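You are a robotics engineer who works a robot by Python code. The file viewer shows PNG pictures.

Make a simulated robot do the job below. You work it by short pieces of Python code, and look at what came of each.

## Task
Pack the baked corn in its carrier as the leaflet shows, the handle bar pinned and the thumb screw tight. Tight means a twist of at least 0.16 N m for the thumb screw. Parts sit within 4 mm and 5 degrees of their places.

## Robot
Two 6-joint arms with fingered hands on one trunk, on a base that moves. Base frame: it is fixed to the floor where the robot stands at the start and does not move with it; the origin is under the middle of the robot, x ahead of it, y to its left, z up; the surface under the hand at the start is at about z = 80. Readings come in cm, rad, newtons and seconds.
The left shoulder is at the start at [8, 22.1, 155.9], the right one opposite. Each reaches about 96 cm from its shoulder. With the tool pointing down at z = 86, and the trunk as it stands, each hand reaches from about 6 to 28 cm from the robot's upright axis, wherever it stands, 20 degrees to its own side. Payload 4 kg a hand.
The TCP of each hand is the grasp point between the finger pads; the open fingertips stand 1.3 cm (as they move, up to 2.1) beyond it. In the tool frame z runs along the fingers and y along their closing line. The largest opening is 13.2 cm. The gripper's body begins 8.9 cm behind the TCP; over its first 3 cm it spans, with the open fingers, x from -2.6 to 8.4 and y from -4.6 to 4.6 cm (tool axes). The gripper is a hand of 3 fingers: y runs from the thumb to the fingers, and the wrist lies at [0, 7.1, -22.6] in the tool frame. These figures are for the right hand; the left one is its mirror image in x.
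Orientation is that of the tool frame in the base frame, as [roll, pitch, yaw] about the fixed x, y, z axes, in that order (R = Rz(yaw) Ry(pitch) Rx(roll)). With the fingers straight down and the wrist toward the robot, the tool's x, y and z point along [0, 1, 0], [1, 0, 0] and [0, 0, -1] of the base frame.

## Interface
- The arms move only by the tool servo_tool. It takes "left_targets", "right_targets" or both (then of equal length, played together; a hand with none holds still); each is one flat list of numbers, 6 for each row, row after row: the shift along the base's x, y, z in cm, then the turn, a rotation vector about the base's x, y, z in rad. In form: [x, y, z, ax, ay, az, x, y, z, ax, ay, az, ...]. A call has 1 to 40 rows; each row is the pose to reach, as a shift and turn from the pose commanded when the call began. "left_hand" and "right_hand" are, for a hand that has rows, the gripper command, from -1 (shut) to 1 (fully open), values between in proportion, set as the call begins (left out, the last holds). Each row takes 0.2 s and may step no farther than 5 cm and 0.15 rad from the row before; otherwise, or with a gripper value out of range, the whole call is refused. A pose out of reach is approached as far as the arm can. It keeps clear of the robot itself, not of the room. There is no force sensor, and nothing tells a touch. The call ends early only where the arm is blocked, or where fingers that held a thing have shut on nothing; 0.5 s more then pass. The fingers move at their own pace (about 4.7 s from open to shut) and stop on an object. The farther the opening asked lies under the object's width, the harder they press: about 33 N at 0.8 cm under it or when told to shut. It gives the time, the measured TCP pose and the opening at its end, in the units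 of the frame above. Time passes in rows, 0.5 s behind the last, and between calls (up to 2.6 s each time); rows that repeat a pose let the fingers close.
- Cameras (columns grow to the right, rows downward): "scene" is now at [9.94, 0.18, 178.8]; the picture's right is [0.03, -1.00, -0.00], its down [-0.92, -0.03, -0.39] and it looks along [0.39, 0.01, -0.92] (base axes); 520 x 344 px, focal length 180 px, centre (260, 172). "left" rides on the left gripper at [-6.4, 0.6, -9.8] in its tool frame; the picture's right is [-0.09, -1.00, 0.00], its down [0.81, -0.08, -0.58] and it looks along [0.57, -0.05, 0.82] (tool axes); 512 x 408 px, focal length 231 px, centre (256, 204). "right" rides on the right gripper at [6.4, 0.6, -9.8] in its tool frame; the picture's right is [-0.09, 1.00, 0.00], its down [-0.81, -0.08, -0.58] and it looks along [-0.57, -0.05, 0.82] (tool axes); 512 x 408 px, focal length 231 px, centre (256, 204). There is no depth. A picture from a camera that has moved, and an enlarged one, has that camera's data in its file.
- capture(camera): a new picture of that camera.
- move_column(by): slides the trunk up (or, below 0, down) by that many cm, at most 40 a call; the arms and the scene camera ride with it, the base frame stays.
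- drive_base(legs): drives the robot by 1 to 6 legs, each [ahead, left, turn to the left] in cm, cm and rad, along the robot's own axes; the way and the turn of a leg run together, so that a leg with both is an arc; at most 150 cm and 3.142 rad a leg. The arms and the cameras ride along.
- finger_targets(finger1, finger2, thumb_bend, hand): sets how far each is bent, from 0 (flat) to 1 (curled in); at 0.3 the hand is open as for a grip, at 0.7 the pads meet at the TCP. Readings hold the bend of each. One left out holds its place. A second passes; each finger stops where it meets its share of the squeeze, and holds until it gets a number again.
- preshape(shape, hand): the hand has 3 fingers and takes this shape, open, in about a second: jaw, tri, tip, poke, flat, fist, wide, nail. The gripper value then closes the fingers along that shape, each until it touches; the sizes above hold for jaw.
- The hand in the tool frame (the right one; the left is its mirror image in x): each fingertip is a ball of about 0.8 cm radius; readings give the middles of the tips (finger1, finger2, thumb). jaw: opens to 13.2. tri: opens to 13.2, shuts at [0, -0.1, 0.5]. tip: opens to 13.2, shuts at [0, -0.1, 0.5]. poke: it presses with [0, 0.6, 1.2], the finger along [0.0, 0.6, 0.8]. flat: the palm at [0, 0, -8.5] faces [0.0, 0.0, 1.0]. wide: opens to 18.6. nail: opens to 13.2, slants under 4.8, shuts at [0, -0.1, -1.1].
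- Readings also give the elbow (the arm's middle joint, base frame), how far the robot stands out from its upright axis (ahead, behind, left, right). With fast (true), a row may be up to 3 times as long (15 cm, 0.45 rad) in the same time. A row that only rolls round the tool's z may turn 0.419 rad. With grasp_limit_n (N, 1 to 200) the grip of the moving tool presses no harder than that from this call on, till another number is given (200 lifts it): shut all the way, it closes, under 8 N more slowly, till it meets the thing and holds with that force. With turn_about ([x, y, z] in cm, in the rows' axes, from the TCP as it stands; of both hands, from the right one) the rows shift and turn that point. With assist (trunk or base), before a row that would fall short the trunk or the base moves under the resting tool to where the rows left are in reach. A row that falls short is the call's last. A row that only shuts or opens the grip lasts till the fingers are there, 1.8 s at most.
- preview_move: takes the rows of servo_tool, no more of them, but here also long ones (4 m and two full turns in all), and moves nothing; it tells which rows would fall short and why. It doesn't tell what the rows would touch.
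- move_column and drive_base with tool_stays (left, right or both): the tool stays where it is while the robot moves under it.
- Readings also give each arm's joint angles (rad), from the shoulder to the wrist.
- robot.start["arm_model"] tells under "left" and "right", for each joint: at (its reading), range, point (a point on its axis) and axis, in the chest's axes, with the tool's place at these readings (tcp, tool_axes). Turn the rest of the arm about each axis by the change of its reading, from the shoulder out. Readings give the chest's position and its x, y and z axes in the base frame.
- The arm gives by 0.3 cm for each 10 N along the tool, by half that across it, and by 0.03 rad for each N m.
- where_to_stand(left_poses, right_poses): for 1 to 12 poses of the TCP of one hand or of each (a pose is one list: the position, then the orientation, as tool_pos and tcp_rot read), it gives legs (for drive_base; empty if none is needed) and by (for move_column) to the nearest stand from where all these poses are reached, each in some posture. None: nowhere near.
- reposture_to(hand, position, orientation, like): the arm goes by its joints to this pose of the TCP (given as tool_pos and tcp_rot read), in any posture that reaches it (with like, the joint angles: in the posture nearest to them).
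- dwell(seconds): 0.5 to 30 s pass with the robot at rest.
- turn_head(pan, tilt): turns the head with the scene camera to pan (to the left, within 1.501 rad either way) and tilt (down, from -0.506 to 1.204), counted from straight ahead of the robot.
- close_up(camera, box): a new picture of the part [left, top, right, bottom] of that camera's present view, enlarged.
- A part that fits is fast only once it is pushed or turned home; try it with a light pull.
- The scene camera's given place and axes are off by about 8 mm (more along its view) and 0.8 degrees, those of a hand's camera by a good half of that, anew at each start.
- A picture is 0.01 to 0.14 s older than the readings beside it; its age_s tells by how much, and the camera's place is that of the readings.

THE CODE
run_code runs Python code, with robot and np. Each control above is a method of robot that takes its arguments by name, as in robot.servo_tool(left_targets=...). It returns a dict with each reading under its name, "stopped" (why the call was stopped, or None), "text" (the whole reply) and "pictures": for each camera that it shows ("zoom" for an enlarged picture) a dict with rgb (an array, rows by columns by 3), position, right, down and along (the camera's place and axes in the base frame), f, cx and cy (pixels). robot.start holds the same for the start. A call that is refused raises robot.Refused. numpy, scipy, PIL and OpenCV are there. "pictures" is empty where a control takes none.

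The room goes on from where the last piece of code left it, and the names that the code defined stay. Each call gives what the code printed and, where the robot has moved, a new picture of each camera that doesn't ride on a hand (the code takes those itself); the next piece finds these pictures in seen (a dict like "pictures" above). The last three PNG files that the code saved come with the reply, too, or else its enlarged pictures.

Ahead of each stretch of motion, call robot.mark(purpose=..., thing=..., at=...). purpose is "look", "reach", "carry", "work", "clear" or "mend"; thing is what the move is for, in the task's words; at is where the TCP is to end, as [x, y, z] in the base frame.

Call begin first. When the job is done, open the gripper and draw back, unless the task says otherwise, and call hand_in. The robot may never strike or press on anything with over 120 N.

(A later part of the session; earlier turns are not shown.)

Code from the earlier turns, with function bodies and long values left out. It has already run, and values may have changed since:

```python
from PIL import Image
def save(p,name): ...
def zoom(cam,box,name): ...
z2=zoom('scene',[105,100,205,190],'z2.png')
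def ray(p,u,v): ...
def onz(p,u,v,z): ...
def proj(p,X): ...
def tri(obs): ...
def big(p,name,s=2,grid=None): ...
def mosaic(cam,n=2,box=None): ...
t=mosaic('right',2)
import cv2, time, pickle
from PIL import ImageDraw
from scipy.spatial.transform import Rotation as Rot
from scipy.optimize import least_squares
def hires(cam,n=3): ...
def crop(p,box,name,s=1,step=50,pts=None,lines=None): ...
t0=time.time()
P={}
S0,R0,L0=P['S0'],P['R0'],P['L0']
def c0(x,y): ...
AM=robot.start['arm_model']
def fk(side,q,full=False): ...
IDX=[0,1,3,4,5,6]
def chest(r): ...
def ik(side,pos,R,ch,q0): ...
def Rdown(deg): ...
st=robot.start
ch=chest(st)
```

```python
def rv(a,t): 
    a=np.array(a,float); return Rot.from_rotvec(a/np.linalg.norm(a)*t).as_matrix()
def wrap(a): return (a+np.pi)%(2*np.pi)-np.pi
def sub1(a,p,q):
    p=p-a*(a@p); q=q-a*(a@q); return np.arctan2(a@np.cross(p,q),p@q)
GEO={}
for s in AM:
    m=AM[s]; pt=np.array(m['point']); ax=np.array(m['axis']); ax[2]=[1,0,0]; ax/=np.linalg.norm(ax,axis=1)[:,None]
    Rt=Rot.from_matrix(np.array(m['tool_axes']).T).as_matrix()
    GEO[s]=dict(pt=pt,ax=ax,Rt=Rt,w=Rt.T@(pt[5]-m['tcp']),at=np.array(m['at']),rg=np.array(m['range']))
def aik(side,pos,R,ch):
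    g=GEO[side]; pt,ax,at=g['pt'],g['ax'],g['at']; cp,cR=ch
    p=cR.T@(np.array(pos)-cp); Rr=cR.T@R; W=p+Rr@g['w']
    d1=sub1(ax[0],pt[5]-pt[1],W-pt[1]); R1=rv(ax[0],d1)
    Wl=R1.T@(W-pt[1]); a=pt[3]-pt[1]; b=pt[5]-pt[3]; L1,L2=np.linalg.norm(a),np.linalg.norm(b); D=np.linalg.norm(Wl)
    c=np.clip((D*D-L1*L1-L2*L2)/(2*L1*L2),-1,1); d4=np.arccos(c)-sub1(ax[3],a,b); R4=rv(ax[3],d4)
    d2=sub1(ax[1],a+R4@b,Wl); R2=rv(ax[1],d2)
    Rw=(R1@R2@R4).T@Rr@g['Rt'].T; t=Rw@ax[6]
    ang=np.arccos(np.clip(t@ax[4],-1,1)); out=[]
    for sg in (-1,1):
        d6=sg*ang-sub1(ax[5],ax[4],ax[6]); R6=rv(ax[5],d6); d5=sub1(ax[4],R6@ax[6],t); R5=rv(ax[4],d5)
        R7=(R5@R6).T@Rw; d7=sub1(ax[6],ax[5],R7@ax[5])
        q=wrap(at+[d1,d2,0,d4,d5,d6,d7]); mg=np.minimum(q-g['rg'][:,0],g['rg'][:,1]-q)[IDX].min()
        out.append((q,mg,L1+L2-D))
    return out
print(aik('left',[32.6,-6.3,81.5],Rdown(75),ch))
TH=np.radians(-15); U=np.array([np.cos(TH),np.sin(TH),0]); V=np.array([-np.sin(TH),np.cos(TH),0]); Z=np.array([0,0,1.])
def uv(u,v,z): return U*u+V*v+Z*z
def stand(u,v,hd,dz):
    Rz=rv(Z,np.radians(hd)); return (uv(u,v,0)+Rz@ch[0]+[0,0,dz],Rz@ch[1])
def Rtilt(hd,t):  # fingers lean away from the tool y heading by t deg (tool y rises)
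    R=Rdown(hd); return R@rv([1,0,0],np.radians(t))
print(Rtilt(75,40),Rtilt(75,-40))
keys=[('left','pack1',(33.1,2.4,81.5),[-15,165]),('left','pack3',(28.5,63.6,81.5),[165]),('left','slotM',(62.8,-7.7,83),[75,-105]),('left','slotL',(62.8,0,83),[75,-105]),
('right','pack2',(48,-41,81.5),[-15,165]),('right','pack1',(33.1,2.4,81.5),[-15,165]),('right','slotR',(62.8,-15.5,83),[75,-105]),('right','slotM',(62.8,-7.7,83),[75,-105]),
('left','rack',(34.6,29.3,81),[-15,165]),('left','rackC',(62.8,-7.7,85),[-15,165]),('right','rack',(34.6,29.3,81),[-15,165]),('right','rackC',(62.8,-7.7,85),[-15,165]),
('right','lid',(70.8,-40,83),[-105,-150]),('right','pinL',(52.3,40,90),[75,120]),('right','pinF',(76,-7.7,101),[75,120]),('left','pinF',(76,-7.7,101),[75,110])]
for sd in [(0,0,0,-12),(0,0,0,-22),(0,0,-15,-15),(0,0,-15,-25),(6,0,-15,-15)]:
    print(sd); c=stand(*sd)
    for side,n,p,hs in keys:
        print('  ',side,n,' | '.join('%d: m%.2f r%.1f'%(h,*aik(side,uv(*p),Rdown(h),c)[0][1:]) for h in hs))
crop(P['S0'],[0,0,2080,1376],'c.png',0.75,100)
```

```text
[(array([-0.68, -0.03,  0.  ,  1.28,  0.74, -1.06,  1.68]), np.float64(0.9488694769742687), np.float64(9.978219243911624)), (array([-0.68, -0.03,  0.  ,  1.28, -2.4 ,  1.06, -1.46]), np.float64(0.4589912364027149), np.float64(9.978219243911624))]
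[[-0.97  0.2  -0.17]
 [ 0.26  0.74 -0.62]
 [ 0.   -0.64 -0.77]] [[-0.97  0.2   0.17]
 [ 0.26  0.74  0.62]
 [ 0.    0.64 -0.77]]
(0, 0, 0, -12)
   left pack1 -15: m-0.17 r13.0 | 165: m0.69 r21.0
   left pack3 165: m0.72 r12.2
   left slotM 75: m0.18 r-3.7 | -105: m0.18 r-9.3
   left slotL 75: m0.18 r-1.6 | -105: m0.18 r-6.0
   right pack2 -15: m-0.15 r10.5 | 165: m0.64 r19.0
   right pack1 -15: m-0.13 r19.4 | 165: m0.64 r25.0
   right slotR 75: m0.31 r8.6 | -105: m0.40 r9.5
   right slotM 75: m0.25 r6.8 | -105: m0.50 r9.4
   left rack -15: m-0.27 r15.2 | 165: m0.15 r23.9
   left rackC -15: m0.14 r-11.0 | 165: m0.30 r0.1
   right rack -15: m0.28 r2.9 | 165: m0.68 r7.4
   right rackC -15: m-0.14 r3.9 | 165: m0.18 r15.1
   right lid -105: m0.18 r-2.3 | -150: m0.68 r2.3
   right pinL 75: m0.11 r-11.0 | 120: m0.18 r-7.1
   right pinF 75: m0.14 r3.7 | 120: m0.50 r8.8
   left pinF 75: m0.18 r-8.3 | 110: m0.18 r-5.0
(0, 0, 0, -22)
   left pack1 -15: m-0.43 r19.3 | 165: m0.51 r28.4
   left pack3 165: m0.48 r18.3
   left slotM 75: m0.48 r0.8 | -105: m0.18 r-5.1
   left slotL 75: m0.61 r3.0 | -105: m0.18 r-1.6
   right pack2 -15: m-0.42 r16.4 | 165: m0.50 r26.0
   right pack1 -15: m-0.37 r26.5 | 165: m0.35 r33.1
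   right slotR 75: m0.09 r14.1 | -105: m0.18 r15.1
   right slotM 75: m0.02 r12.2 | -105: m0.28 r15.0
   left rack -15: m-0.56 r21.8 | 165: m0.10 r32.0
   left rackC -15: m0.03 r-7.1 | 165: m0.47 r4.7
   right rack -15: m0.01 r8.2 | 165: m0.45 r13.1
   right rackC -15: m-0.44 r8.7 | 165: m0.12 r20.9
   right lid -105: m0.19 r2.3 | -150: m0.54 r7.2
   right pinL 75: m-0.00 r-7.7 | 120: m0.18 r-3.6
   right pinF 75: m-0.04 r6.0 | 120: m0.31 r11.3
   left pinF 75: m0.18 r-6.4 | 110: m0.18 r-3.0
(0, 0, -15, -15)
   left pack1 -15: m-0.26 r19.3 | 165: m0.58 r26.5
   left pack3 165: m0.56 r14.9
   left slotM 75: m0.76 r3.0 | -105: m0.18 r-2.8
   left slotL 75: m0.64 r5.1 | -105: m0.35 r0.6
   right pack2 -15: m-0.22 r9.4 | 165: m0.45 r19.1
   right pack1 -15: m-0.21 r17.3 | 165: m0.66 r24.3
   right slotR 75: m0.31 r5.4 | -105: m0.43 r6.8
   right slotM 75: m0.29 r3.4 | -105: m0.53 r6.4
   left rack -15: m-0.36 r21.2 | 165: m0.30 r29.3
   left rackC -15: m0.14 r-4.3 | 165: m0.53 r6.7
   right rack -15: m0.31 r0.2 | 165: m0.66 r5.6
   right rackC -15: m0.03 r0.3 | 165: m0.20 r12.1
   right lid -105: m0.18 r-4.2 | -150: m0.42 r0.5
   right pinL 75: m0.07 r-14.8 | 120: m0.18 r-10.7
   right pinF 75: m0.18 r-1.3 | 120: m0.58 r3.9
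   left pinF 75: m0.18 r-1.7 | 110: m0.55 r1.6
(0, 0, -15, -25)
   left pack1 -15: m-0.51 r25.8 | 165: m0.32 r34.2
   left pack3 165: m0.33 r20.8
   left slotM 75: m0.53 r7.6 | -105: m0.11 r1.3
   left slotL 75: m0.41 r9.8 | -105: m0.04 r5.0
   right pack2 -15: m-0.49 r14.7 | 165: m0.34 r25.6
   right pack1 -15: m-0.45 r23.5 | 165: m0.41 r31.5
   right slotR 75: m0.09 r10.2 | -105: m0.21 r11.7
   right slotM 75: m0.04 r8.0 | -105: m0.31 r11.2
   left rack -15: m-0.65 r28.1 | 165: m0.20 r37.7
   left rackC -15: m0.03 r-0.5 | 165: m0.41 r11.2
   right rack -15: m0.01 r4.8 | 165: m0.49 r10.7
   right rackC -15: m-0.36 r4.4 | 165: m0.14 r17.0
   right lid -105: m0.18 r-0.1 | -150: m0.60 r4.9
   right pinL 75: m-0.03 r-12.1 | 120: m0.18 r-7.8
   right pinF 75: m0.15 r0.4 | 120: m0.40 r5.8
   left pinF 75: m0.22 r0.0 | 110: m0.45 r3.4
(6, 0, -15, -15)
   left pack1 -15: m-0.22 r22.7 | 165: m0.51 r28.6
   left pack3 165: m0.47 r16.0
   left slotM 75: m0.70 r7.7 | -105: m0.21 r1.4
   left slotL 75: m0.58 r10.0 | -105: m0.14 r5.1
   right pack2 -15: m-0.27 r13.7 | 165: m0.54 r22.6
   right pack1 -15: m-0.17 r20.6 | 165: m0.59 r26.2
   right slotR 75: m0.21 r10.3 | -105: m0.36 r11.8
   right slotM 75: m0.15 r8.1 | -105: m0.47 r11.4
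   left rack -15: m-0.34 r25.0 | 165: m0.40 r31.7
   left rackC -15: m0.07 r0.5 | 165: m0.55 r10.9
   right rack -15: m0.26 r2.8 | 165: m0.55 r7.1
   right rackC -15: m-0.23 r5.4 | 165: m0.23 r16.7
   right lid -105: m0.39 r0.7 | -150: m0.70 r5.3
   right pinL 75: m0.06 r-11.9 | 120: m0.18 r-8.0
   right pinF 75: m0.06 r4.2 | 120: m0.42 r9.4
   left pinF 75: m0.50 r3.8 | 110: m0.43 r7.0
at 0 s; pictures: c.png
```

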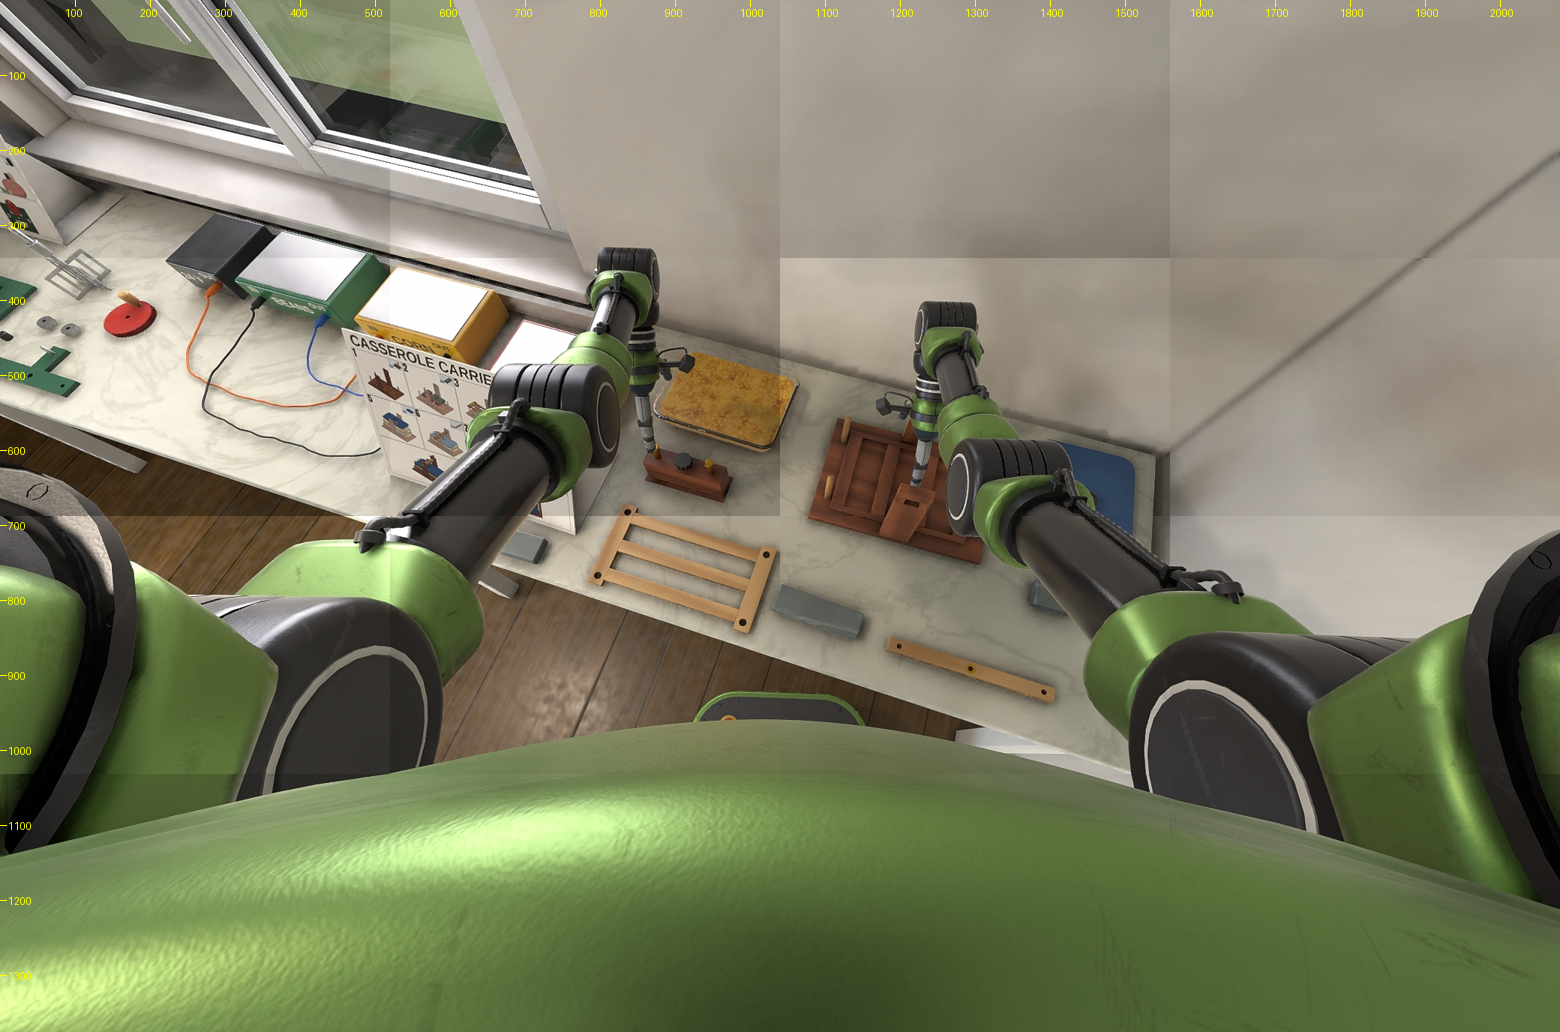

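```python
def T(X): X=np.array(X); return np.array([X@U,X@V,X[...,2]]).T
for n,(x,y,z) in dict(back1=(377,57,80.3),back2=(1440,331,80.3),rightedge=(1432,530,80.3),front1=(28,562,80.3),front2=(1225,958,80.3),
   p1a=(645,607,82.5),p1b=(819,669,82.5),p1c=(803,724,82.5),p1d=(625,660,82.5),p3a=(140,510,82.5),p3b=(113,554,82.5),p2a=(1188,596,82.5),p2b=(1181,650,82.5),
   barh1=(894,738,81.8),barc=(1046,786,81.8),barh2=(1203,836,81.8),bare1=(873,733,81.8),bare2=(1226,843,81.8),
   rackB=(611,543,81.4),rackC=(560,687,81.4),baseNL=(700,459,81.4),baseFL=(763,252,81.4),baseNR=(1068,559,81.4),leg1=(80,612,10),leg2=(1017,919,3)).items():
    print(n,T(onz(*c0(x,y),z)))
for n,(x,y,z) in dict(stand1=(725,588,80.5),stand2=(1058,700,80.5),sup1=(690,714,80.5),sup2=(968,797,80.5),red=(615,652,80.3),tab1=(80,388,85),tab2=(400,497,85),tab3=(78,335,85),tab4=(410,452,85),rim1=(672,0,85),rim2=(560,430,85),rim3=(0,308,85)).items():
    print(n,T(onz(L0,x,y,z)))
for z in (105,110,115): print('leaf TL',T(onz(z2,104,36,z)))
print('leaf BL',T(onz(z2,165,222,80.5)))
for z in (98,100,102,104): print('sup top',T(onz(L0,807,1203,z)))
for z in (84,86,88): print('red top',T(onz(L0,583,763,z)))
for z in (96,98,100,102): print('up top',T(onz(*c0(895,409),z)),T(onz(*c0(966,426),z)),T(onz(*c0(899,391),z)))
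print(T(onz(*c0(851,498),81.4)),T(onz(*c0(910,516),81.4)))
za=zoom('scene',[213,112,273,155],'a.png')
zb=zoom('left',[0,70,200,200],'b.png')
```

```text
back1 [87.44 55.92 80.3 ]
back2 [ 85.24 -56.    80.3 ]
rightedge [ 63.74 -55.84  80.3 ]
front1 [24.7  64.39 80.3 ]
front2 [ 22.3  -41.29  80.3 ]
p1a [35.9  10.16 82.5 ]
p1b [34.93 -5.41 82.5 ]
p1c [30.07 -5.19 82.5 ]
p1d [30.99 10.47 82.5 ]
p3a [31.58 55.81 82.5 ]
p3b [27.16 56.23 82.5 ]
p2a [ 50.25 -34.5   82.5 ]
p2b [ 45.29 -34.44  82.5 ]
barh1 [ 31.26 -12.74  81.8 ]
barc [ 31.01 -25.4   81.8 ]
barh2 [ 30.72 -38.07  81.8 ]
bare1 [ 31.16 -10.98  81.8 ]
bare2 [ 30.71 -39.89  81.8 ]
rackB [40.97 14.82 81.4 ]
rackC [27.45 15.16 81.4 ]
baseNL [51.08  9.4  81.4 ]
baseFL [74.45  9.36 81.4 ]
baseNR [ 51.11 -24.38  81.4 ]
leg1 [30.66 97.05 10.  ]
leg2 [ 29.02 -47.14   3.  ]
stand1 [53.29 51.26 80.5 ]
stand2 [34.16 51.87 80.5 ]
sup1 [52.5  59.75 80.5 ]
sup2 [34.75 60.49 80.5 ]
red [57.34 57.1  80.3 ]
tab1 [76.82 48.3  85.  ]
tab2 [66.51 48.75 85.  ]
tab3 [76.56 46.39 85.  ]
tab4 [66.28 46.8  85.  ]
rim1 [60.88 31.91 85.  ]
rim2 [61.45 44.15 85.  ]
rim3 [78.71 46.33 85.  ]
leaf TL [ 51.96  94.84 105.  ]
leaf TL [ 49.09  88.6  110.  ]
leaf TL [ 46.22  82.36 115.  ]
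leaf BL [35.84 93.61 80.5 ]
sup top [42.01 70.65 98.  ]
sup top [ 45.04  63.47 100.  ]
sup top [ 48.08  56.3  102.  ]
sup top [ 51.11  49.13 104.  ]
red top [57.27 61.6  84.  ]
red top [57.31 59.29 86.  ]
red top [57.34 56.98 88.  ]
up top [53.46 -5.3  96.  ] [ 53.6  -10.98  96.  ] [55.12 -5.29 96.  ]
up top [52.39 -5.11 98.  ] [ 52.53 -10.65  98.  ] [54.02 -5.09 98.  ]
up top [ 51.33  -4.92 100.  ] [ 51.47 -10.32 100.  ] [ 52.92  -4.9  100.  ]
up top [ 50.27  -4.72 102.  ] [ 50.4   -9.99 102.  ] [ 51.81  -4.71 102.  ]
[51.28 -4.72 81.4 ] [ 51.1  -10.18  81.4 ]
at 0 s; pictures: a.png, b.png
```

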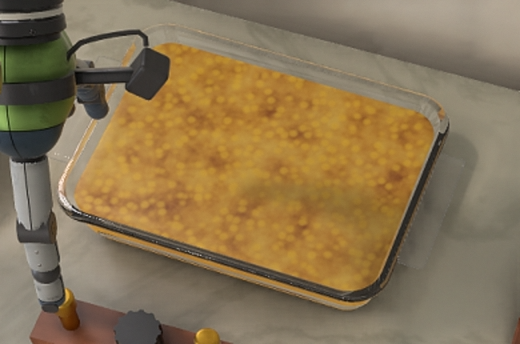

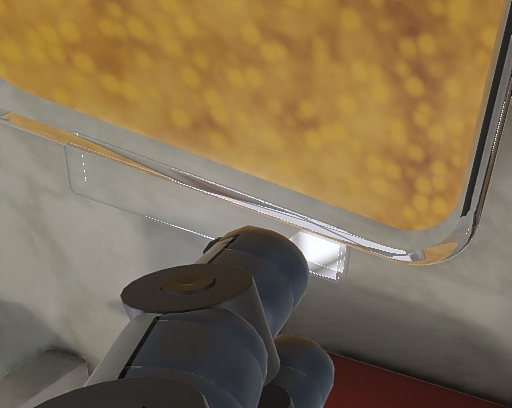

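```python
from scipy.interpolate import CubicSpline, PchipInterpolator
from scipy.spatial.transform import Slerp, RotationSpline
def pose(r,s): return np.array(r[s+'_tool_pos'],float),Rot.from_euler('xyz',r[s+'_tcp_rot']).as_matrix()
last=robot.start
CMD={s:(pose(last,s)[0],Rdown(0)) for s in ('left','right')}
def RH(hd,ty=0,tx=0):
    # heading of tool y; ty>0 leans the wrist toward tool +x ; tx>0 raises tool y (wrist leans toward -y)
    return Rdown(hd)@rv([0,1,0],np.radians(-ty))@rv([1,0,0],np.radians(-tx))
def W(u,v,z,hd,ty=0,tx=0): return np.array([u,v,z,hd,ty,tx],float)
def w2p(w): return uv(*w[:3]),RH(*w[3:])
CW={s:np.r_[T(CMD[s][0]),0,0,0] for s in CMD}
def dense(ws,vmax,wmax,rnd):
    ws=np.array(ws,float)
    def cost(a,b): return max(np.linalg.norm(a[:3]-b[:3])/vmax,Rot.from_matrix(RH(*a[3:])@RH(*b[3:]).T).magnitude()/wmax)
    def ln(a,b): return max(np.linalg.norm(a[:3]-b[:3]),np.linalg.norm(a[3:]-b[3:])*0.2,1e-6)
    pts=[ws[0]]
    for i in range(1,len(ws)):
        if i<len(ws)-1:
            r=rnd[i-1] if hasattr(rnd,'__len__') else rnd
            a=ws[i]+(ws[i-1]-ws[i])*min(0.5,r/ln(ws[i],ws[i-1])); b=ws[i]+(ws[i+1]-ws[i])*min(0.5,r/ln(ws[i],ws[i+1]))
            p0=pts[-1]; pts+=[p0+(a-p0)*t for t in np.linspace(0,1,21)[1:]]
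            pts+=[(1-t)**2*a+2*t*(1-t)*ws[i]+t*t*b for t in np.linspace(0,1,21)[1:]]
        else:
            p0=pts[-1]; pts+=[p0+(ws[i]-p0)*t for t in np.linspace(0,1,21)[1:]]
    pts=np.array(pts); s=np.r_[0,np.cumsum([cost(a,b)+1e-9 for a,b in zip(pts[:-1],pts[1:])])]
    return pts,s
def prof(n,ramp=2.0):
    t=(np.arange(n*20)+0.5)/20; v=np.minimum(1,np.minimum(t,n-t)/ramp); c=np.cumsum(v); return c[19::20]/c[-1]
def plan(left=None,right=None,vmax=4.0,wmax=0.135,rnd=6,n=None,ramp=2.0):
    D={s:dense([CW[s]]+list(w),vmax,wmax,rnd[s] if isinstance(rnd,dict) else rnd) for s,w in (('left',left),('right',right)) if w is not None}
    N=max(int(np.ceil(d[1][-1]+ramp)) if d[1][-1]>ramp else int(np.ceil(2*np.sqrt(d[1][-1]*ramp))) for d in D.values()); N=max(N,n or 1)
    return {s:np.array([[np.interp(f*d[1][-1],d[1],d[0][:,k]) for k in range(6)] for f in prof(N,ramp)]) for s,d in D.items()}
def rows(pl):
    out={}
    for s,ws in pl.items():
        p0,R0_=w2p(CW[s]); L=[]
        for w in ws:
            p,R=w2p(w); L+=list(p-p0)+list(Rot.from_matrix(R@R0_.T).as_rotvec())
        out[s+'_targets']=[float(x) for x in L]
    return out
def check(pl,c=None,verbose=False):
    c=c or chest(last)
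    for s,ws in pl.items():
        res=[aik(s,*w2p(w),c)[0] for w in ws]; Q=np.array([r[0] for r in res])
        print(s,len(ws),'rows; min margin %.2f min reach %.1f max dq %.2f'%(min(r[1] for r in res),min(r[2] for r in res),np.abs(np.diff(Q,axis=0)).max() if len(Q)>1 else 0),'end q',Q[-1])
        if verbose:
            for w,r in zip(ws,res): print('   ',w,r[0],round(r[2],1))
def grip(op): return float(np.clip(op/13.2*2-1,-1,1))
LOG=[]
def report(r):
    for s in ('left','right'):
        p,R=pose(r,s); pc,Rc=w2p(CW[s])
        print(s,'uvz',T(p),'err',T(p-pc),'rot err(mrad)',np.round(1000*T(Rot.from_matrix(R@Rc.T).as_rotvec()),1),'open',r[s+'_opening'],r[s+'_bend'])
    print('t',r['time_s'],'stopped',r['stopped'],'chest',r['chest position'])
def go(pl,**kw):
    global last
    r=robot.servo_tool(**rows(pl),**kw); last=r; LOG.append(r)
    for s in pl: CW[s]=np.array(pl[s][-1],float)
    report(r)
    if r['stopped']: print(r['text'])
    return r
def mark(p,t,w): robot.mark(purpose=p,thing=t,at=[float(x) for x in uv(*w[:3])])
def shot(cam,key,n=None):
    p=hires(cam,n or (4 if cam=='scene' else 3)); p['read']={k:v for k,v in last.items() if k not in('pictures','arm_model')}; P[key]=p; return p
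for k in ('S0','R0','L0'): P[k]['read']={k2:v for k2,v in last.items() if k2 not in('pictures','arm_model')}
print(RH(-15,15)@[0,0,-1],RH(-15)@[1,0,0])
for ty in (0,10,15,20):
  for dz in (0,-3):
    c=stand(0,0,0,dz)
    print(ty,dz,[np.round(aik('right',*w2p(w),c)[0][1:],2) for w in (W(47.8,-42,81.5,-15,ty),W(47.8,-42,88,-15,ty),W(55,-30,94,30,ty),W(62.8,-15.5,83,75,ty),W(62.8,-15.5,94,75,ty))])
pl=plan(left=[W(31,42,98,85,8),W(29.3,61.5,89,165,20)],right=[W(63,-20,93,-12,8),W(50,-36,90,-15,14),W(47.8,-40.5,88,-15,15)],rnd=10)
check(pl,verbose=True)
print(robot.preview_move(**rows(pl))['text'])
```

```text
[0.07 0.25 0.97] [0.26 0.97 0.  ]
0 0 [array([0.29, 1.89]), array([0.03, 6.56]), array([ 0.03, 10.83]), array([0.46, 0.71]), array([0.34, 8.01])]
0 -3 [array([0.15, 4.08]), array([-0.07,  8.6 ]), array([-0.04, 12.71]), array([0.57, 2.8 ]), array([0.27, 9.81])]
10 0 [array([0.29, 2.8 ]), array([0.05, 7.57]), array([ 0.1 , 12.88]), array([0.72, 3.11]), array([ 0.43, 10.75])]
10 -3 [array([0.17, 5.04]), array([-0.04,  9.66]), array([ 0.03, 14.85]), array([0.63, 5.29]), array([ 0.36, 12.65])]
15 0 [array([0.29, 2.98]), array([0.06, 7.79]), array([ 0.13, 13.63]), array([0.76, 4.04]), array([ 0.48, 11.88])]
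15 -3 [array([0.18, 5.24]), array([-0.02,  9.91]), array([ 0.06, 15.66]), array([0.67, 6.27]), array([ 0.41, 13.83])]
20 0 [array([0.3 , 2.96]), array([0.08, 7.83]), array([ 0.17, 14.2 ]), array([0.8 , 4.77]), array([ 0.54, 12.81])]
20 -3 [array([0.19, 5.24]), array([-0.01,  9.98]), array([ 0.1 , 16.27]), array([0.72, 7.05]), array([ 0.47, 14.83])]
left 24 rows; min margin -0.22 min reach 0.5 max dq 0.22 end q [ 0.72 -0.02  0.    1.46  0.55 -0.85  1.79]
    [55.03 39.62 98.49  1.88  0.18  0.  ] [ 0.04  0.85  0.    0.44  0.   -1.99 -0.  ] 0.5
    [53.4  39.78 98.46  7.52  0.71  0.  ] [ 0.06  0.73  0.    0.66  0.06 -2.09  0.08] 1.8
    [51.22 39.99 98.41 15.05  1.42  0.  ] [ 0.1   0.63  0.    0.85  0.15 -2.16  0.2 ] 3.7
    [49.05 40.21 98.37 22.57  2.12  0.  ] [ 0.13  0.54  0.    1.01  0.24 -2.2   0.32] 5.6
    [46.87 40.43 98.32 30.09  2.83  0.  ] [ 0.17  0.45  0.    1.14  0.33 -2.22  0.45] 7.6
    [44.7  40.64 98.28 37.62  3.54  0.  ] [ 0.22  0.38  0.    1.26  0.41 -2.22  0.57] 9.6
    [42.52 40.86 98.23 45.14  4.25  0.  ] [ 0.26  0.3   0.    1.37  0.48 -2.21  0.68] 11.7
    [40.36 41.08 98.18 52.67  4.96  0.  ] [ 0.31  0.23  0.    1.47  0.55 -2.18  0.79] 13.7
    [38.37 41.45 98.07 60.19  5.71  0.  ] [ 0.35  0.16  0.    1.55  0.6  -2.15  0.88] 15.5
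    [36.61 41.99 97.86 67.7   6.5   0.  ] [ 0.41  0.1   0.    1.62  0.63 -2.1   0.96] 17.0
    [35.07 42.71 97.56 75.21  7.34  0.  ] [ 0.46  0.05  0.    1.67  0.66 -2.04  1.02] 18.2
    [33.75 43.62 97.18 82.72  8.22  0.  ] [ 0.51  0.01  0.    1.7   0.69 -1.98  1.08] 19.1
    [32.65 44.69 96.71 90.22  9.15  0.  ] [ 0.56 -0.03  0.    1.73  0.7  -1.91  1.13] 19.7
    [31.76 45.92 96.16 97.71 10.12  0.  ] [ 0.61 -0.06  0.    1.74  0.71 -1.83  1.17] 20.0
    [ 31.06  47.32  95.53 105.2   11.13   0.  ] [ 0.65 -0.08  0.    1.74  0.72 -1.74  1.22] 20.0
    [ 30.57  48.87  94.82 112.68  12.18   0.  ] [ 0.68 -0.09  0.    1.73  0.73 -1.65  1.26] 19.7
    [ 30.27  50.58  94.04 120.16  13.28   0.  ] [ 0.71 -0.09  0.    1.71  0.73 -1.55  1.31] 19.2
    [ 30.09  52.39  93.2  127.63  14.4    0.  ] [ 0.73 -0.09  0.    1.68  0.72 -1.44  1.37] 18.5
    [ 29.94  54.21  92.36 135.11  15.52   0.  ] [ 0.74 -0.09  0.    1.65  0.71 -1.32  1.43] 17.7
    [ 29.78  56.04  91.52 142.58  16.64   0.  ] [ 0.74 -0.08  0.    1.61  0.69 -1.2   1.49] 16.9
    [ 29.62  57.86  90.68 150.05  17.76   0.  ] [ 0.74 -0.06  0.    1.57  0.66 -1.08  1.57] 15.9
    [ 29.46  59.68  89.84 157.53  18.88   0.  ] [ 0.73 -0.05  0.    1.52  0.61 -0.96  1.67] 14.8
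    [ 29.34  61.04  89.21 163.13  19.72   0.  ] [ 0.73 -0.03  0.    1.47  0.57 -0.88  1.75] 13.9
    [ 29.3  61.5  89.  165.   20.    0. ] [ 0.72 -0.02  0.    1.46  0.55 -0.85  1.79] 13.5
right 24 rows; min margin -0.10 min reach 1.3 max dq 0.04 end q [ 0.62  0.2   0.    1.17 -0.46 -1.96 -0.31]
    [63.63 -6.29 94.21 -0.38  0.25  0.  ] [ 0.01  0.7   0.    0.6  -0.   -1.99  0.  ] 1.3
    [63.57 -7.64 94.09 -1.53  1.02  0.  ] [ 0.03  0.68  0.    0.63 -0.01 -2.01  0.01] 1.6
    [63.48 -9.44 93.93 -3.05  2.03  0.  ] [ 0.05  0.65  0.    0.67 -0.03 -2.02  0.01] 1.9
    [ 63.4  -11.24  93.77  -4.58   3.05   0.  ] [ 0.08  0.64  0.    0.7  -0.04 -2.03  0.02] 2.1
    [ 63.32 -13.04  93.61  -6.1    4.07   0.  ] [ 0.11  0.62  0.    0.72 -0.06 -2.04  0.02] 2.3
    [ 63.13 -14.83  93.44  -7.53   5.05   0.  ] [ 0.13  0.6   0.    0.74 -0.08 -2.04  0.02] 2.5
    [ 62.77 -16.59  93.25  -8.78   5.98   0.  ] [ 0.16  0.58  0.    0.77 -0.09 -2.05  0.02] 2.8
    [ 62.25 -18.32  93.04  -9.86   6.84   0.  ] [ 0.19  0.56  0.    0.81 -0.11 -2.06  0.01] 3.2
    [ 61.59 -19.99  92.82 -10.78   7.64   0.  ] [ 0.21  0.53  0.    0.84 -0.13 -2.07  0.  ] 3.6
    [ 60.82 -21.61  92.59 -11.55   8.39   0.  ] [ 0.24  0.5   0.    0.89 -0.15 -2.08 -0.01] 4.1
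    [ 59.94 -23.17  92.34 -12.18   9.07   0.  ] [ 0.26  0.47  0.    0.93 -0.18 -2.09 -0.02] 4.6
    [ 58.98 -24.69  92.09 -12.7    9.71   0.  ] [ 0.29  0.44  0.    0.97 -0.2  -2.1  -0.04] 5.1
    [ 57.95 -26.15  91.84 -13.11  10.29   0.  ] [ 0.31  0.41  0.    1.01 -0.22 -2.1  -0.06] 5.7
    [ 56.85 -27.57  91.58 -13.42  10.84   0.  ] [ 0.34  0.37  0.    1.05 -0.25 -2.1  -0.09] 6.3
    [ 55.72 -28.96  91.32 -13.68  11.36   0.  ] [ 0.36  0.34  0.    1.09 -0.27 -2.1  -0.11] 6.8
    [ 54.6  -30.35  91.05 -13.93  11.88   0.  ] [ 0.39  0.31  0.    1.12 -0.3  -2.1  -0.13] 7.3
    [ 53.49 -31.76  90.76 -14.18  12.39   0.  ] [ 0.42  0.29  0.    1.15 -0.32 -2.09 -0.16] 7.8
    [ 52.4  -33.17  90.46 -14.41  12.89   0.  ] [ 0.45  0.26  0.    1.17 -0.35 -2.08 -0.19] 8.2
    [ 51.33 -34.59  90.12 -14.63  13.39   0.  ] [ 0.48  0.24  0.    1.19 -0.37 -2.07 -0.21] 8.5
    [ 50.29 -36.02  89.75 -14.83  13.86   0.  ] [ 0.51  0.22  0.    1.2  -0.39 -2.05 -0.24] 8.7
    [ 49.33 -37.49  89.3  -14.97  14.31   0.  ] [ 0.55  0.21  0.    1.21 -0.42 -2.03 -0.26] 8.7
    [ 48.54 -38.99  88.67 -15.    14.66   0.  ] [ 0.58  0.21  0.    1.19 -0.44 -2.   -0.29] 8.5
    [ 47.98 -40.12  88.17 -15.    14.92   0.  ] [ 0.61  0.2   0.    1.18 -0.45 -1.97 -0.3 ] 8.3
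    [ 47.8 -40.5  88.  -15.   15.    0. ] [ 0.62  0.2   0.    1.17 -0.46 -1.96 -0.31] 8.2
left hand would fall short: row 1, 2, 3, 4, 5, 6, 7, 8, 9, 10, 11, 12, 13, 14, 15, 16, 17, 18, 19, 20, 21, 22, 23, 24 (row 1: joint 5 at its end (1 is at the shoulder); short by 0.4 cm and 0.017 rad; another posture of the arm reaches the last pose; with assist the robot looks for a place from which the rows are in reach)
right hand would fall short: row 2, 3, 4, 5, 6, 7, 8, 9, 10, 11, 12, 13, 14, 15, 16, 17, 18, 19, 20, 21, 22, 23, 24 (row 2: joint 5 at its end (1 is at the shoulder); short by 0.7 cm and 0.017 rad; another posture of the arm reaches the last pose; with assist the robot looks for a place from which the rows are in reach)
left fingertips at the last pose, as now bent (base frame): [[37.1, 54.9, 89.2], [36.5, 52.7, 88.4], [51.2, 49.9, 88.9]]
right fingertips at the last pose, as now bent (base frame): [[43.0, -52.4, 87.4], [42.4, -54.6, 88.0], [28.3, -49.6, 87.8]]
at 0 s; pictures: scene
```

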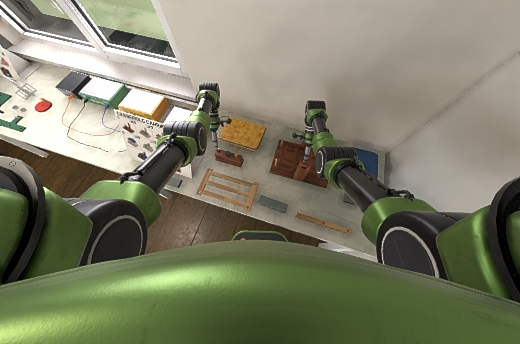

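```python
wl=W(29.3,62,89,165,20); wr=W(47.8,-41,87.5,-15,12)
pl=plan(left=[W(47,40,98.3,28,3,15),W(31,43,97,90,9,8),wl],right=[W(63.3,-16,93.8,-10,5,6),W(54,-32,91.5,-15,11,9),wr],rnd=10)
check(pl)
pv=robot.preview_move(**rows(pl)); print(pv['text']); print(pv.keys())
if 'fall short' not in pv['text']:
    mark('reach','heat packs',wr)
    r=go(pl,left_hand=grip(7.5),right_hand=grip(7.5))
    print(r['text'])
    S1=shot('scene','S1'); L1=shot('left','L1'); R1=shot('right','R1')
    crop(S1,[400,380,1600,1000],'a.png',1.3,50); crop(L1,[0,0,1536,1224],'b.png',1,100); crop(R1,[0,0,1536,1224],'c.png',1,100)
```

```text
left 24 rows; min margin -0.13 min reach 0.8 max dq 0.29 end q [ 0.73 -0.01  0.    1.45  0.55 -0.85  1.78]
right 24 rows; min margin -0.06 min reach 1.4 max dq 0.08 end q [ 0.65  0.23  0.    1.14 -0.43 -1.95 -0.35]
left hand would fall short: row 1, 2, 3, 4, 5, 6, 7, 8, 9, 10, 11, 12, 13, 14, 15, 16, 17, 18, 19, 20, 21, 22, 23 (row 1: joint 5 at its end (1 is at the shoulder); short by 0.4 cm and 0.017 rad; another posture of the arm reaches the last pose; with assist the robot looks for a place from which the rows are in reach)
right hand would fall short: row 2, 3, 4, 5, 6, 7, 8, 9, 10, 11, 12, 13, 14, 15, 16, 17, 18, 19, 20, 21, 22, 23, 24 (row 2: joint 5 at its end (1 is at the shoulder); short by 1.3 cm and 0.035 rad; another posture of the arm reaches the last pose; with assist the robot looks for a place from which the rows are in reach)
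left fingertips at the last pose, as now bent (base frame): [[37.2, 55.4, 89.2], [36.6, 53.2, 88.4], [51.3, 50.4, 88.9]]
right fingertips at the last pose, as now bent (base frame): [[42.8, -52.8, 86.9], [42.2, -55.1, 87.4], [28.2, -50.1, 87.3]]
dict_keys(['stopped', 'text', 'left hand would fall short', 'right hand would fall short', 'left fingertips at the last pose, as now bent (base frame)', 'right fingertips at the last pose, as now bent (base frame)', 'pictures'])
at 0 s; pictures: scene
```

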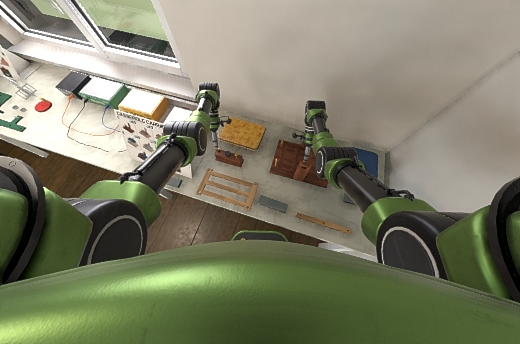

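```python
print(RH(0,0,15))
check(pl,verbose=True)
```

```text
[[ 0.    0.97  0.26]
 [ 1.    0.    0.  ]
 [ 0.    0.26 -0.97]]
left 24 rows; min margin -0.13 min reach 0.8 max dq 0.29 end q [ 0.73 -0.01  0.    1.45  0.55 -0.85  1.78]
    [55.06 39.59 98.49  1.67  0.18  0.89] [ 0.04  0.82  0.    0.51 -0.   -2.01 -0.01] 0.8
    [53.54 39.67 98.45  6.65  0.71  3.56] [ 0.06  0.66  0.    0.8   0.05 -2.1   0.07] 3.1
    [51.51 39.77 98.41 13.27  1.42  7.11] [ 0.08  0.52  0.    1.05  0.12 -2.14  0.18] 6.2
    [49.46 39.92 98.34 20.15  2.15 10.02] [ 0.11  0.41  0.    1.23  0.18 -2.14  0.3 ] 9.1
    [47.39 40.15 98.24 27.46  2.89 11.66] [ 0.13  0.33  0.    1.35  0.24 -2.12  0.42] 11.4
    [45.34 40.43 98.12 34.94  3.64 12.44] [ 0.16  0.26  0.    1.45  0.3  -2.1   0.53] 13.3
    [43.32 40.74 97.98 42.49  4.39 12.6 ] [ 0.19  0.2   0.    1.53  0.35 -2.08  0.65] 15.0
    [41.32 41.08 97.83 50.07  5.13 12.3 ] [ 0.23  0.14  0.    1.59  0.4  -2.05  0.75] 16.5
    [39.34 41.44 97.68 57.67  5.87 11.64] [ 0.27  0.09  0.    1.65  0.44 -2.02  0.85] 17.9
    [37.47 41.88 97.49 65.28  6.63 10.79] [ 0.32  0.04  0.    1.7   0.48 -1.99  0.94] 19.1
    [35.83 42.54 97.21 72.89  7.43  9.94] [ 0.36 -0.    0.    1.74  0.52 -1.94  1.01] 20.0
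    [34.42 43.39 96.84 80.51  8.29  9.1 ] [ 0.42 -0.04  0.    1.76  0.55 -1.89  1.08] 20.6
    [33.23 44.43 96.4  88.14  9.19  8.26] [ 0.47 -0.06  0.    1.78  0.58 -1.82  1.14] 20.9
    [32.25 45.66 95.88 95.78 10.14  7.42] [ 0.52 -0.08  0.    1.78  0.6  -1.76  1.2 ] 21.0
    [ 31.46  47.07  95.29 103.42  11.13   6.59] [ 0.57 -0.1   0.    1.77  0.61 -1.68  1.25] 20.8
    [ 30.86  48.63  94.63 111.08  12.16   5.76] [ 0.61 -0.1   0.    1.75  0.63 -1.6   1.3 ] 20.4
    [ 30.43  50.35  93.9  118.74  13.23   4.94] [ 0.65 -0.1   0.    1.73  0.64 -1.51  1.35] 19.7
    [ 30.17  52.22  93.12 126.41  14.34   4.12] [ 0.68 -0.1   0.    1.69  0.65 -1.41  1.4 ] 18.9
    [ 30.    54.17  92.3  134.1   15.47   3.3 ] [ 0.7  -0.09  0.    1.65  0.65 -1.31  1.46] 17.9
    [ 29.83  56.12  91.47 141.8   16.6    2.47] [ 0.72 -0.07  0.    1.61  0.64 -1.2   1.53] 16.9
    [ 29.65  58.08  90.65 149.52  17.73   1.65] [ 0.73 -0.06  0.    1.56  0.62 -1.09  1.6 ] 15.8
    [ 29.48  60.04  89.83 157.25  18.86   0.83] [ 0.73 -0.03  0.    1.51  0.6  -0.97  1.68] 14.6
    [ 29.34  61.51  89.21 163.06  19.72   0.21] [ 0.73 -0.01  0.    1.46  0.57 -0.88  1.75] 13.6
    [ 29.3  62.   89.  165.   20.    0. ] [ 0.73 -0.01  0.    1.45  0.55 -0.85  1.78] 13.3
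right 24 rows; min margin -0.06 min reach 1.4 max dq 0.08 end q [ 0.65  0.23  0.    1.14 -0.43 -1.95 -0.35]
    [63.63 -6.29 94.23 -0.45  0.22  0.27] [ 0.01  0.69  0.    0.61 -0.   -2.    0.  ] 1.4
    [63.59 -7.66 94.17 -1.79  0.9   1.07] [ 0.03  0.65  0.    0.69 -0.01 -2.02  0.01] 2.0
    [63.52 -9.48 94.09 -3.58  1.79  2.15] [ 0.06  0.61  0.    0.77 -0.02 -2.03  0.01] 2.8
    [ 63.45 -11.3   94.01  -5.36   2.69   3.22] [ 0.08  0.57  0.    0.83 -0.04 -2.04  0.02] 3.5
    [ 63.22 -13.1   93.9   -6.93   3.54   4.16] [ 0.11  0.53  0.    0.89 -0.05 -2.05  0.02] 4.1
    [ 62.79 -14.87  93.75  -8.22   4.33   4.93] [ 0.14  0.5   0.    0.95 -0.07 -2.06  0.02] 4.9
    [ 62.23 -16.59  93.58  -9.3    5.07   5.58] [ 0.16  0.46  0.    1.   -0.08 -2.06  0.01] 5.6
    [ 61.56 -18.28  93.4  -10.21   5.77   6.12] [ 0.19  0.43  0.    1.05 -0.1  -2.07 -0.  ] 6.3
    [ 60.81 -19.93  93.2  -10.98   6.43   6.59] [ 0.22  0.39  0.    1.1  -0.12 -2.07 -0.02] 6.9
    [ 60.   -21.55  92.99 -11.65   7.07   6.99] [ 0.25  0.36  0.    1.14 -0.14 -2.07 -0.04] 7.6
    [ 59.14 -23.14  92.77 -12.22   7.68   7.33] [ 0.27  0.33  0.    1.18 -0.17 -2.07 -0.06] 8.2
    [ 58.24 -24.71  92.54 -12.72   8.26   7.62] [ 0.3   0.3   0.    1.21 -0.19 -2.07 -0.08] 8.8
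    [ 57.32 -26.27  92.29 -13.18   8.83   7.81] [ 0.33  0.28  0.    1.24 -0.21 -2.06 -0.1 ] 9.3
    [ 56.4  -27.82  92.01 -13.6    9.36   7.87] [ 0.36  0.25  0.    1.26 -0.23 -2.06 -0.13] 9.7
    [ 55.47 -29.36  91.7  -13.99   9.85   7.79] [ 0.39  0.23  0.    1.28 -0.25 -2.05 -0.15] 10.0
    [ 54.54 -30.88  91.35 -14.32  10.31   7.55] [ 0.42  0.22  0.    1.29 -0.27 -2.04 -0.18] 10.2
    [ 53.59 -32.39  90.95 -14.61  10.71   7.12] [ 0.46  0.21  0.    1.29 -0.3  -2.03 -0.21] 10.3
    [ 52.64 -33.88  90.5  -14.82  11.06   6.45] [ 0.49  0.2   0.    1.29 -0.32 -2.02 -0.23] 10.2
    [ 51.68 -35.34  89.98 -14.96  11.34   5.51] [ 0.52  0.19  0.    1.27 -0.34 -2.   -0.26] 9.9
    [ 50.71 -36.77  89.38 -15.    11.53   4.23] [ 0.56  0.2   0.    1.25 -0.36 -1.99 -0.28] 9.4
    [ 49.74 -38.18  88.75 -15.    11.69   2.82] [ 0.59  0.2   0.    1.21 -0.39 -1.98 -0.31] 8.9
    [ 48.77 -39.59  88.13 -15.    11.84   1.41] [ 0.62  0.21  0.    1.18 -0.41 -1.97 -0.33] 8.3
    [ 48.04 -40.65  87.66 -15.    11.96   0.35] [ 0.64  0.22  0.    1.15 -0.43 -1.95 -0.35] 7.8
    [ 47.8 -41.   87.5 -15.   12.    0. ] [ 0.65  0.23  0.    1.14 -0.43 -1.95 -0.35] 7.6
at 0 s; pictures: none, as the robot has not moved
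```

```python
for b,t in [((543,712),(483,880)),((843,742),(862,912))]:
    print(T(onz(R0,*b,81.3)),[T(onz(R0,*t,z)) for z in (86,87,88,89)])
pl=plan(left=[W(48,40,98,28,5,30),W(31,43,96.5,90,10,10),wl],right=[W(63.8,-16,93.3,-10,6,11),W(55,-32,91,-15,11,14),wr],rnd=10)
check(pl)
pv=robot.preview_move(**rows(pl)); print(pv['text'])
print([round(aik('left',*w2p(w),ch)[0][1],2) for w in pl['left']])
print([round(aik('right',*w2p(w),ch)[0][1],2) for w in pl['right']])
```

```text
[ 56.23 -22.43  81.3 ] [array([ 54.78, -28.37,  86.  ]), array([ 55.21, -26.77,  87.  ]), array([ 55.64, -25.18,  88.  ]), array([ 56.07, -23.58,  89.  ])]
[ 69.9  -21.99  81.3 ] [array([ 71.77, -27.92,  86.  ]), array([ 71.27, -26.35,  87.  ]), array([ 70.76, -24.77,  88.  ]), array([ 70.25, -23.2 ,  89.  ])]
left 25 rows; min margin -0.08 min reach 0.9 max dq 0.30 end q [ 0.73 -0.01  0.    1.45  0.55 -0.85  1.78]
right 25 rows; min margin -0.01 min reach 1.5 max dq 0.09 end q [ 0.65  0.23  0.    1.14 -0.43 -1.95 -0.35]
left hand would fall short: row 1, 2, 3, 4, 5, 6, 7, 8, 9, 10, 11, 12, 13, 14, 15, 16, 17, 18, 19, 20, 21, 22, 23 (row 1: joint 5 at its end (1 is at the shoulder); short by 0.3 cm and 0.017 rad; another posture of the arm reaches the last pose; with assist the robot looks for a place from which the rows are in reach)
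right hand would fall short: row 2, 3, 4, 5, 6, 7, 8 (row 2: joint 5 at its end (1 is at the shoulder); short by 1.3 cm and 0.035 rad; another posture of the arm reaches the last pose; with assist the robot looks for a place from which the rows are in reach)
left fingertips at the last pose, as now bent (base frame): [[37.2, 55.4, 89.2], [36.6, 53.2, 88.4], [51.3, 50.4, 88.9]]
right fingertips at the last pose, as now bent (base frame): [[42.8, -52.8, 86.9], [42.2, -55.1, 87.4], [28.2, -50.1, 87.3]]
[np.float64(-0.0), np.float64(-0.07), np.float64(-0.08), np.float64(-0.04), np.float64(0.0), np.float64(0.05), np.float64(0.08), np.float64(0.1), np.float64(0.11), np.float64(0.13), np.float64(0.14), np.float64(0.17), np.float64(0.2), np.float64(0.25), np.float64(0.3), np.float64(0.37), np.float64(0.44), np.float64(0.52), np.float64(0.61), np.float64(0.71), np.float64(0.82), np.float64(0.93), np.float64(1.04), np.float64(1.1), np.float64(1.12)]
[np.float64(0.01), np.float64(-0.01), np.float64(-0.01), np.float64(-0.01), np.float64(-0.01), np.float64(-0.01), np.float64(-0.0), np.float64(0.0), np.float64(0.0), np.float64(0.01), np.float64(0.01), np.float64(0.02), np.float64(0.02), np.float64(0.03), np.float64(0.04), np.float64(0.04), np.float64(0.05), np.float64(0.05), np.float64(0.05), np.float64(0.05), np.float64(0.05), np.float64(0.05), np.float64(0.05), np.float64(0.06), np.float64(0.06)]
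at 0 s; pictures: scene
```

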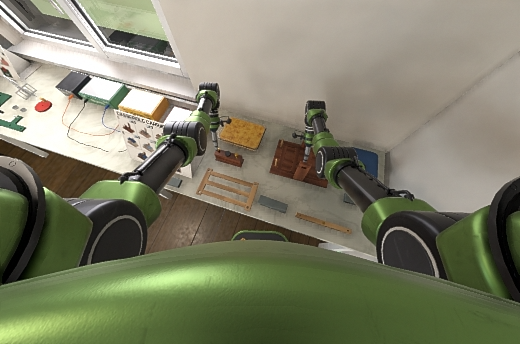

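```python
def cheff(s,r=None):
    r=r or last; cp,cR=chest(r); a,b=fk(s,r[s+'_joint angles']); p,R=pose(r,s)
    Re=R@b.T; return p-Re@a,Re
def p2w(p,R,ref):
    M=Rdown(0).T@R   # = Rz(-hd) Ry(-ty) Rx(-tx)
    e=-np.degrees(Rot.from_matrix(M).as_euler('ZYX')); e[0]+=360*np.round((ref-e[0])/360)
    return np.r_[T(p),e]
def q2w(s,q,c,ref):
    a,b=fk(s,q); return p2w(c[0]+c[1]@a,c[1]@b,ref)
def jpath(s,ws,c=None,n=40,w0=None):
    c=c or cheff(s); w0=CW[s] if w0 is None else w0
    Q=np.array([aik(s,*w2p(w),c)[0][0] if len(w)==6 else w for w in [w0]+list(ws)])
    d=np.r_[0,np.cumsum(np.linalg.norm(np.diff(Q,axis=0)*[2,2,0,1.5,1,1,1],axis=1))]
    f=PchipInterpolator(d,Q); out=[]; ref=w0[3]
    for t in np.linspace(0,d[-1],n+1)[1:]:
        w=q2w(s,f(t),c,ref); ref=w[3]; out.append(w)
    if len(ws[-1])==6: out[-1]=np.array(ws[-1],float)
    return out
def check(pl,c=None,verbose=False):
    for s,ws in pl.items():
        res=[aik(s,*w2p(w),c or cheff(s))[0] for w in ws]; Q=np.array([r[0] for r in res])
        print(s,len(ws),'rows; min margin %.2f min reach %.1f max dq %.2f'%(min(r[1] for r in res),min(r[2] for r in res),np.abs(np.diff(Q,axis=0)).max() if len(Q)>1 else 0),'end q',Q[-1])
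        if verbose:
            for w,r in zip(ws,res): print('   ',w,r[0],round(r[2],1))
print(cheff('left'),cheff('right'))
pl=plan(left=jpath('left',[W(35,43,95,90,10,5),wl]),right=jpath('right',[W(63.6,-19,93.2,-10,6,12),W(57,-32,90.8,-15,11,12),wr]),rnd=1)
check(pl,verbose=True)
pv=robot.preview_move(**rows(pl)); print(pv['text'])
```

```text
(array([  1.2 ,   0.12, 155.73]), array([[ 1.  , -0.  ,  0.01],
       [ 0.  ,  1.  ,  0.  ],
       [-0.01, -0.  ,  1.  ]])) (array([  1.13,  -0.03, 155.83]), array([[ 1.  ,  0.  ,  0.01],
       [-0.  ,  1.  , -0.  ],
       [-0.01,  0.  ,  1.  ]]))
left 24 rows; min margin -0.01 min reach 1.0 max dq 0.18 end q [ 0.74 -0.02  0.    1.47  0.55 -0.86  1.78]
    [55.52 39.42 98.06  1.5   0.57  1.06] [ 0.03  0.8   0.    0.55  0.   -2.02 -0.01] 1.0
    [55.14 39.04 96.88  6.06  2.4   3.97] [ 0.05  0.71  0.    0.69  0.08 -2.02  0.06] 2.0
    [53.98 38.6  95.7  12.38  5.05  7.08] [ 0.07  0.59  0.    0.87  0.17 -2.01  0.15] 3.9
    [52.2  38.28 94.94 19.04  7.72  9.21] [ 0.1   0.47  0.    1.05  0.26 -2.01  0.25] 6.2
    [50.   38.07 94.55 26.08 10.14 10.37] [ 0.13  0.36  0.    1.2   0.34 -1.99  0.35] 8.7
    [47.61 38.   94.45 33.46 12.11 10.65] [ 0.17  0.26  0.    1.34  0.41 -1.97  0.45] 11.1
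    [45.22 38.09 94.53 41.1  13.49 10.25] [ 0.2   0.17  0.    1.45  0.47 -1.95  0.56] 13.4
    [42.97 38.35 94.69 48.93 14.22  9.4 ] [ 0.24  0.1   0.    1.54  0.52 -1.93  0.66] 15.3
    [40.94 38.78 94.87 56.82 14.34  8.32] [ 0.28  0.04  0.    1.61  0.56 -1.9   0.76] 17.0
    [39.16 39.41 95.   64.7  13.91  7.21] [ 0.32 -0.    0.    1.67  0.59 -1.88  0.86] 18.2
    [37.63 40.25 95.08 72.51 13.03  6.23] [ 0.36 -0.03  0.    1.7   0.61 -1.85  0.96] 19.1
    [36.34 41.3  95.08 80.24 11.83  5.5 ] [ 0.39 -0.05  0.    1.73  0.63 -1.81  1.05] 19.7
    [35.27 42.6  95.03 87.88 10.41  5.07] [ 0.43 -0.06  0.    1.74  0.63 -1.78  1.15] 19.9
    [34.52 44.14 94.84 95.51  9.43  5.03] [ 0.47 -0.06  0.    1.73  0.63 -1.73  1.23] 19.8
    [ 34.14  45.84  94.43 103.17   9.53   5.22] [ 0.5  -0.06  0.    1.72  0.63 -1.66  1.3 ] 19.5
    [ 33.88  47.64  93.9  110.81  10.28   5.34] [ 0.53 -0.06  0.    1.7   0.63 -1.58  1.37] 19.1
    [ 33.63  49.53  93.3  118.43  11.4    5.28] [ 0.56 -0.06  0.    1.68  0.62 -1.49  1.43] 18.6
    [ 33.31  51.49  92.66 126.07  12.73   5.  ] [ 0.59 -0.06  0.    1.66  0.61 -1.39  1.49] 18.0
    [ 32.86  53.52  91.99 133.73  14.19   4.48] [ 0.62 -0.05  0.    1.63  0.61 -1.29  1.55] 17.3
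    [ 32.26  55.6   91.29 141.44  15.69   3.72] [ 0.65 -0.05  0.    1.59  0.6  -1.18  1.6 ] 16.5
    [ 31.48  57.72  90.56 149.22  17.19   2.71] [ 0.68 -0.04  0.    1.56  0.59 -1.08  1.66] 15.7
    [ 30.49  59.85  89.8  157.07  18.64   1.46] [ 0.71 -0.03  0.    1.52  0.57 -0.97  1.72] 14.8
    [ 29.61  61.46  89.2  163.01  19.66   0.37] [ 0.73 -0.02  0.    1.48  0.56 -0.89  1.76] 14.1
    [ 29.3  62.   89.  165.   20.    0. ] [ 0.74 -0.02  0.    1.47  0.55 -0.86  1.78] 13.8
right 24 rows; min margin -0.02 min reach 2.0 max dq 0.09 end q [ 0.66  0.21  0.    1.17 -0.44 -1.96 -0.36]
    [63.85 -6.19 94.23 -0.32  0.15  0.85] [ 0.01  0.66  0.    0.69 -0.   -2.03 -0.  ] 2.0
    [64.37 -7.46 94.17 -1.4   0.71  3.29] [ 0.03  0.62  0.    0.77 -0.01 -2.02 -0.  ] 2.8
    [64.77 -9.32 94.11 -2.87  1.55  5.81] [ 0.06  0.57  0.    0.86 -0.03 -2.02 -0.  ] 3.7
    [ 64.92 -11.22  94.03  -4.31   2.41   7.73] [ 0.09  0.53  0.    0.93 -0.05 -2.01 -0.01] 4.6
    [ 64.86 -13.13  93.91  -5.72   3.28   9.22] [ 0.12  0.49  0.    0.98 -0.06 -2.01 -0.01] 5.3
    [ 64.63 -15.01  93.74  -7.11   4.15  10.38] [ 0.14  0.46  0.    1.03 -0.08 -2.   -0.02] 6.0
    [ 64.24 -16.87  93.53  -8.46   5.01  11.27] [ 0.17  0.43  0.    1.07 -0.1  -2.   -0.02] 6.6
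    [ 63.71 -18.68  93.25  -9.77   5.85  11.9 ] [ 0.2   0.4   0.    1.11 -0.12 -1.99 -0.03] 7.1
    [ 63.04 -20.44  92.92 -10.92   6.63  12.37] [ 0.23  0.37  0.    1.14 -0.13 -1.99 -0.04] 7.6
    [ 62.28 -22.15  92.56 -11.82   7.31  12.74] [ 0.26  0.35  0.    1.17 -0.15 -1.98 -0.05] 8.1
    [ 61.45 -23.83  92.19 -12.54   7.95  13.01] [ 0.29  0.32  0.    1.2  -0.17 -1.97 -0.07] 8.6
    [ 60.57 -25.49  91.84 -13.15   8.57  13.16] [ 0.32  0.3   0.    1.22 -0.19 -1.97 -0.09] 9.0
    [ 59.66 -27.14  91.52 -13.67   9.18  13.16] [ 0.35  0.27  0.    1.24 -0.21 -1.96 -0.11] 9.3
    [ 58.74 -28.79  91.23 -14.14   9.8   12.98] [ 0.38  0.25  0.    1.26 -0.23 -1.95 -0.13] 9.6
    [ 57.82 -30.44  90.98 -14.59  10.42  12.58] [ 0.41  0.24  0.    1.27 -0.25 -1.95 -0.15] 9.8
    [ 56.93 -32.12  90.78 -15.03  11.04  11.92] [ 0.45  0.23  0.    1.27 -0.27 -1.95 -0.18] 9.9
    [ 55.98 -33.76  90.54 -15.37  11.6   10.94] [ 0.48  0.23  0.    1.27 -0.3  -1.95 -0.2 ] 9.8
    [ 54.87 -35.27  90.18 -15.55  12.04   9.64] [ 0.51  0.22  0.    1.26 -0.32 -1.95 -0.23] 9.7
    [ 53.64 -36.66  89.73 -15.59  12.33   8.08] [ 0.54  0.22  0.    1.25 -0.35 -1.95 -0.26] 9.4
    [ 52.3  -37.92  89.22 -15.53  12.48   6.3 ] [ 0.57  0.22  0.    1.23 -0.37 -1.95 -0.28] 9.2
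    [ 50.87 -39.06  88.67 -15.39  12.48   4.34] [ 0.6   0.22  0.    1.21 -0.39 -1.95 -0.31] 8.8
    [ 49.37 -40.08  88.09 -15.21  12.31   2.23] [ 0.63  0.21  0.    1.19 -0.42 -1.95 -0.34] 8.4
    [ 48.19 -40.78  87.65 -15.05  12.08   0.56] [ 0.65  0.21  0.    1.17 -0.43 -1.96 -0.36] 8.1
    [ 47.8 -41.   87.5 -15.   12.    0. ] [ 0.66  0.21  0.    1.17 -0.44 -1.96 -0.36] 8.0
every row is in reach
left fingertips at the last pose, as now bent (base frame): [[37.2, 55.4, 89.2], [36.6, 53.2, 88.4], [51.3, 50.4, 88.9]]
right fingertips at the last pose, as now bent (base frame): [[42.8, -52.8, 86.9], [42.2, -55.1, 87.4], [28.2, -50.1, 87.3]]
at 0 s; pictures: scene
```

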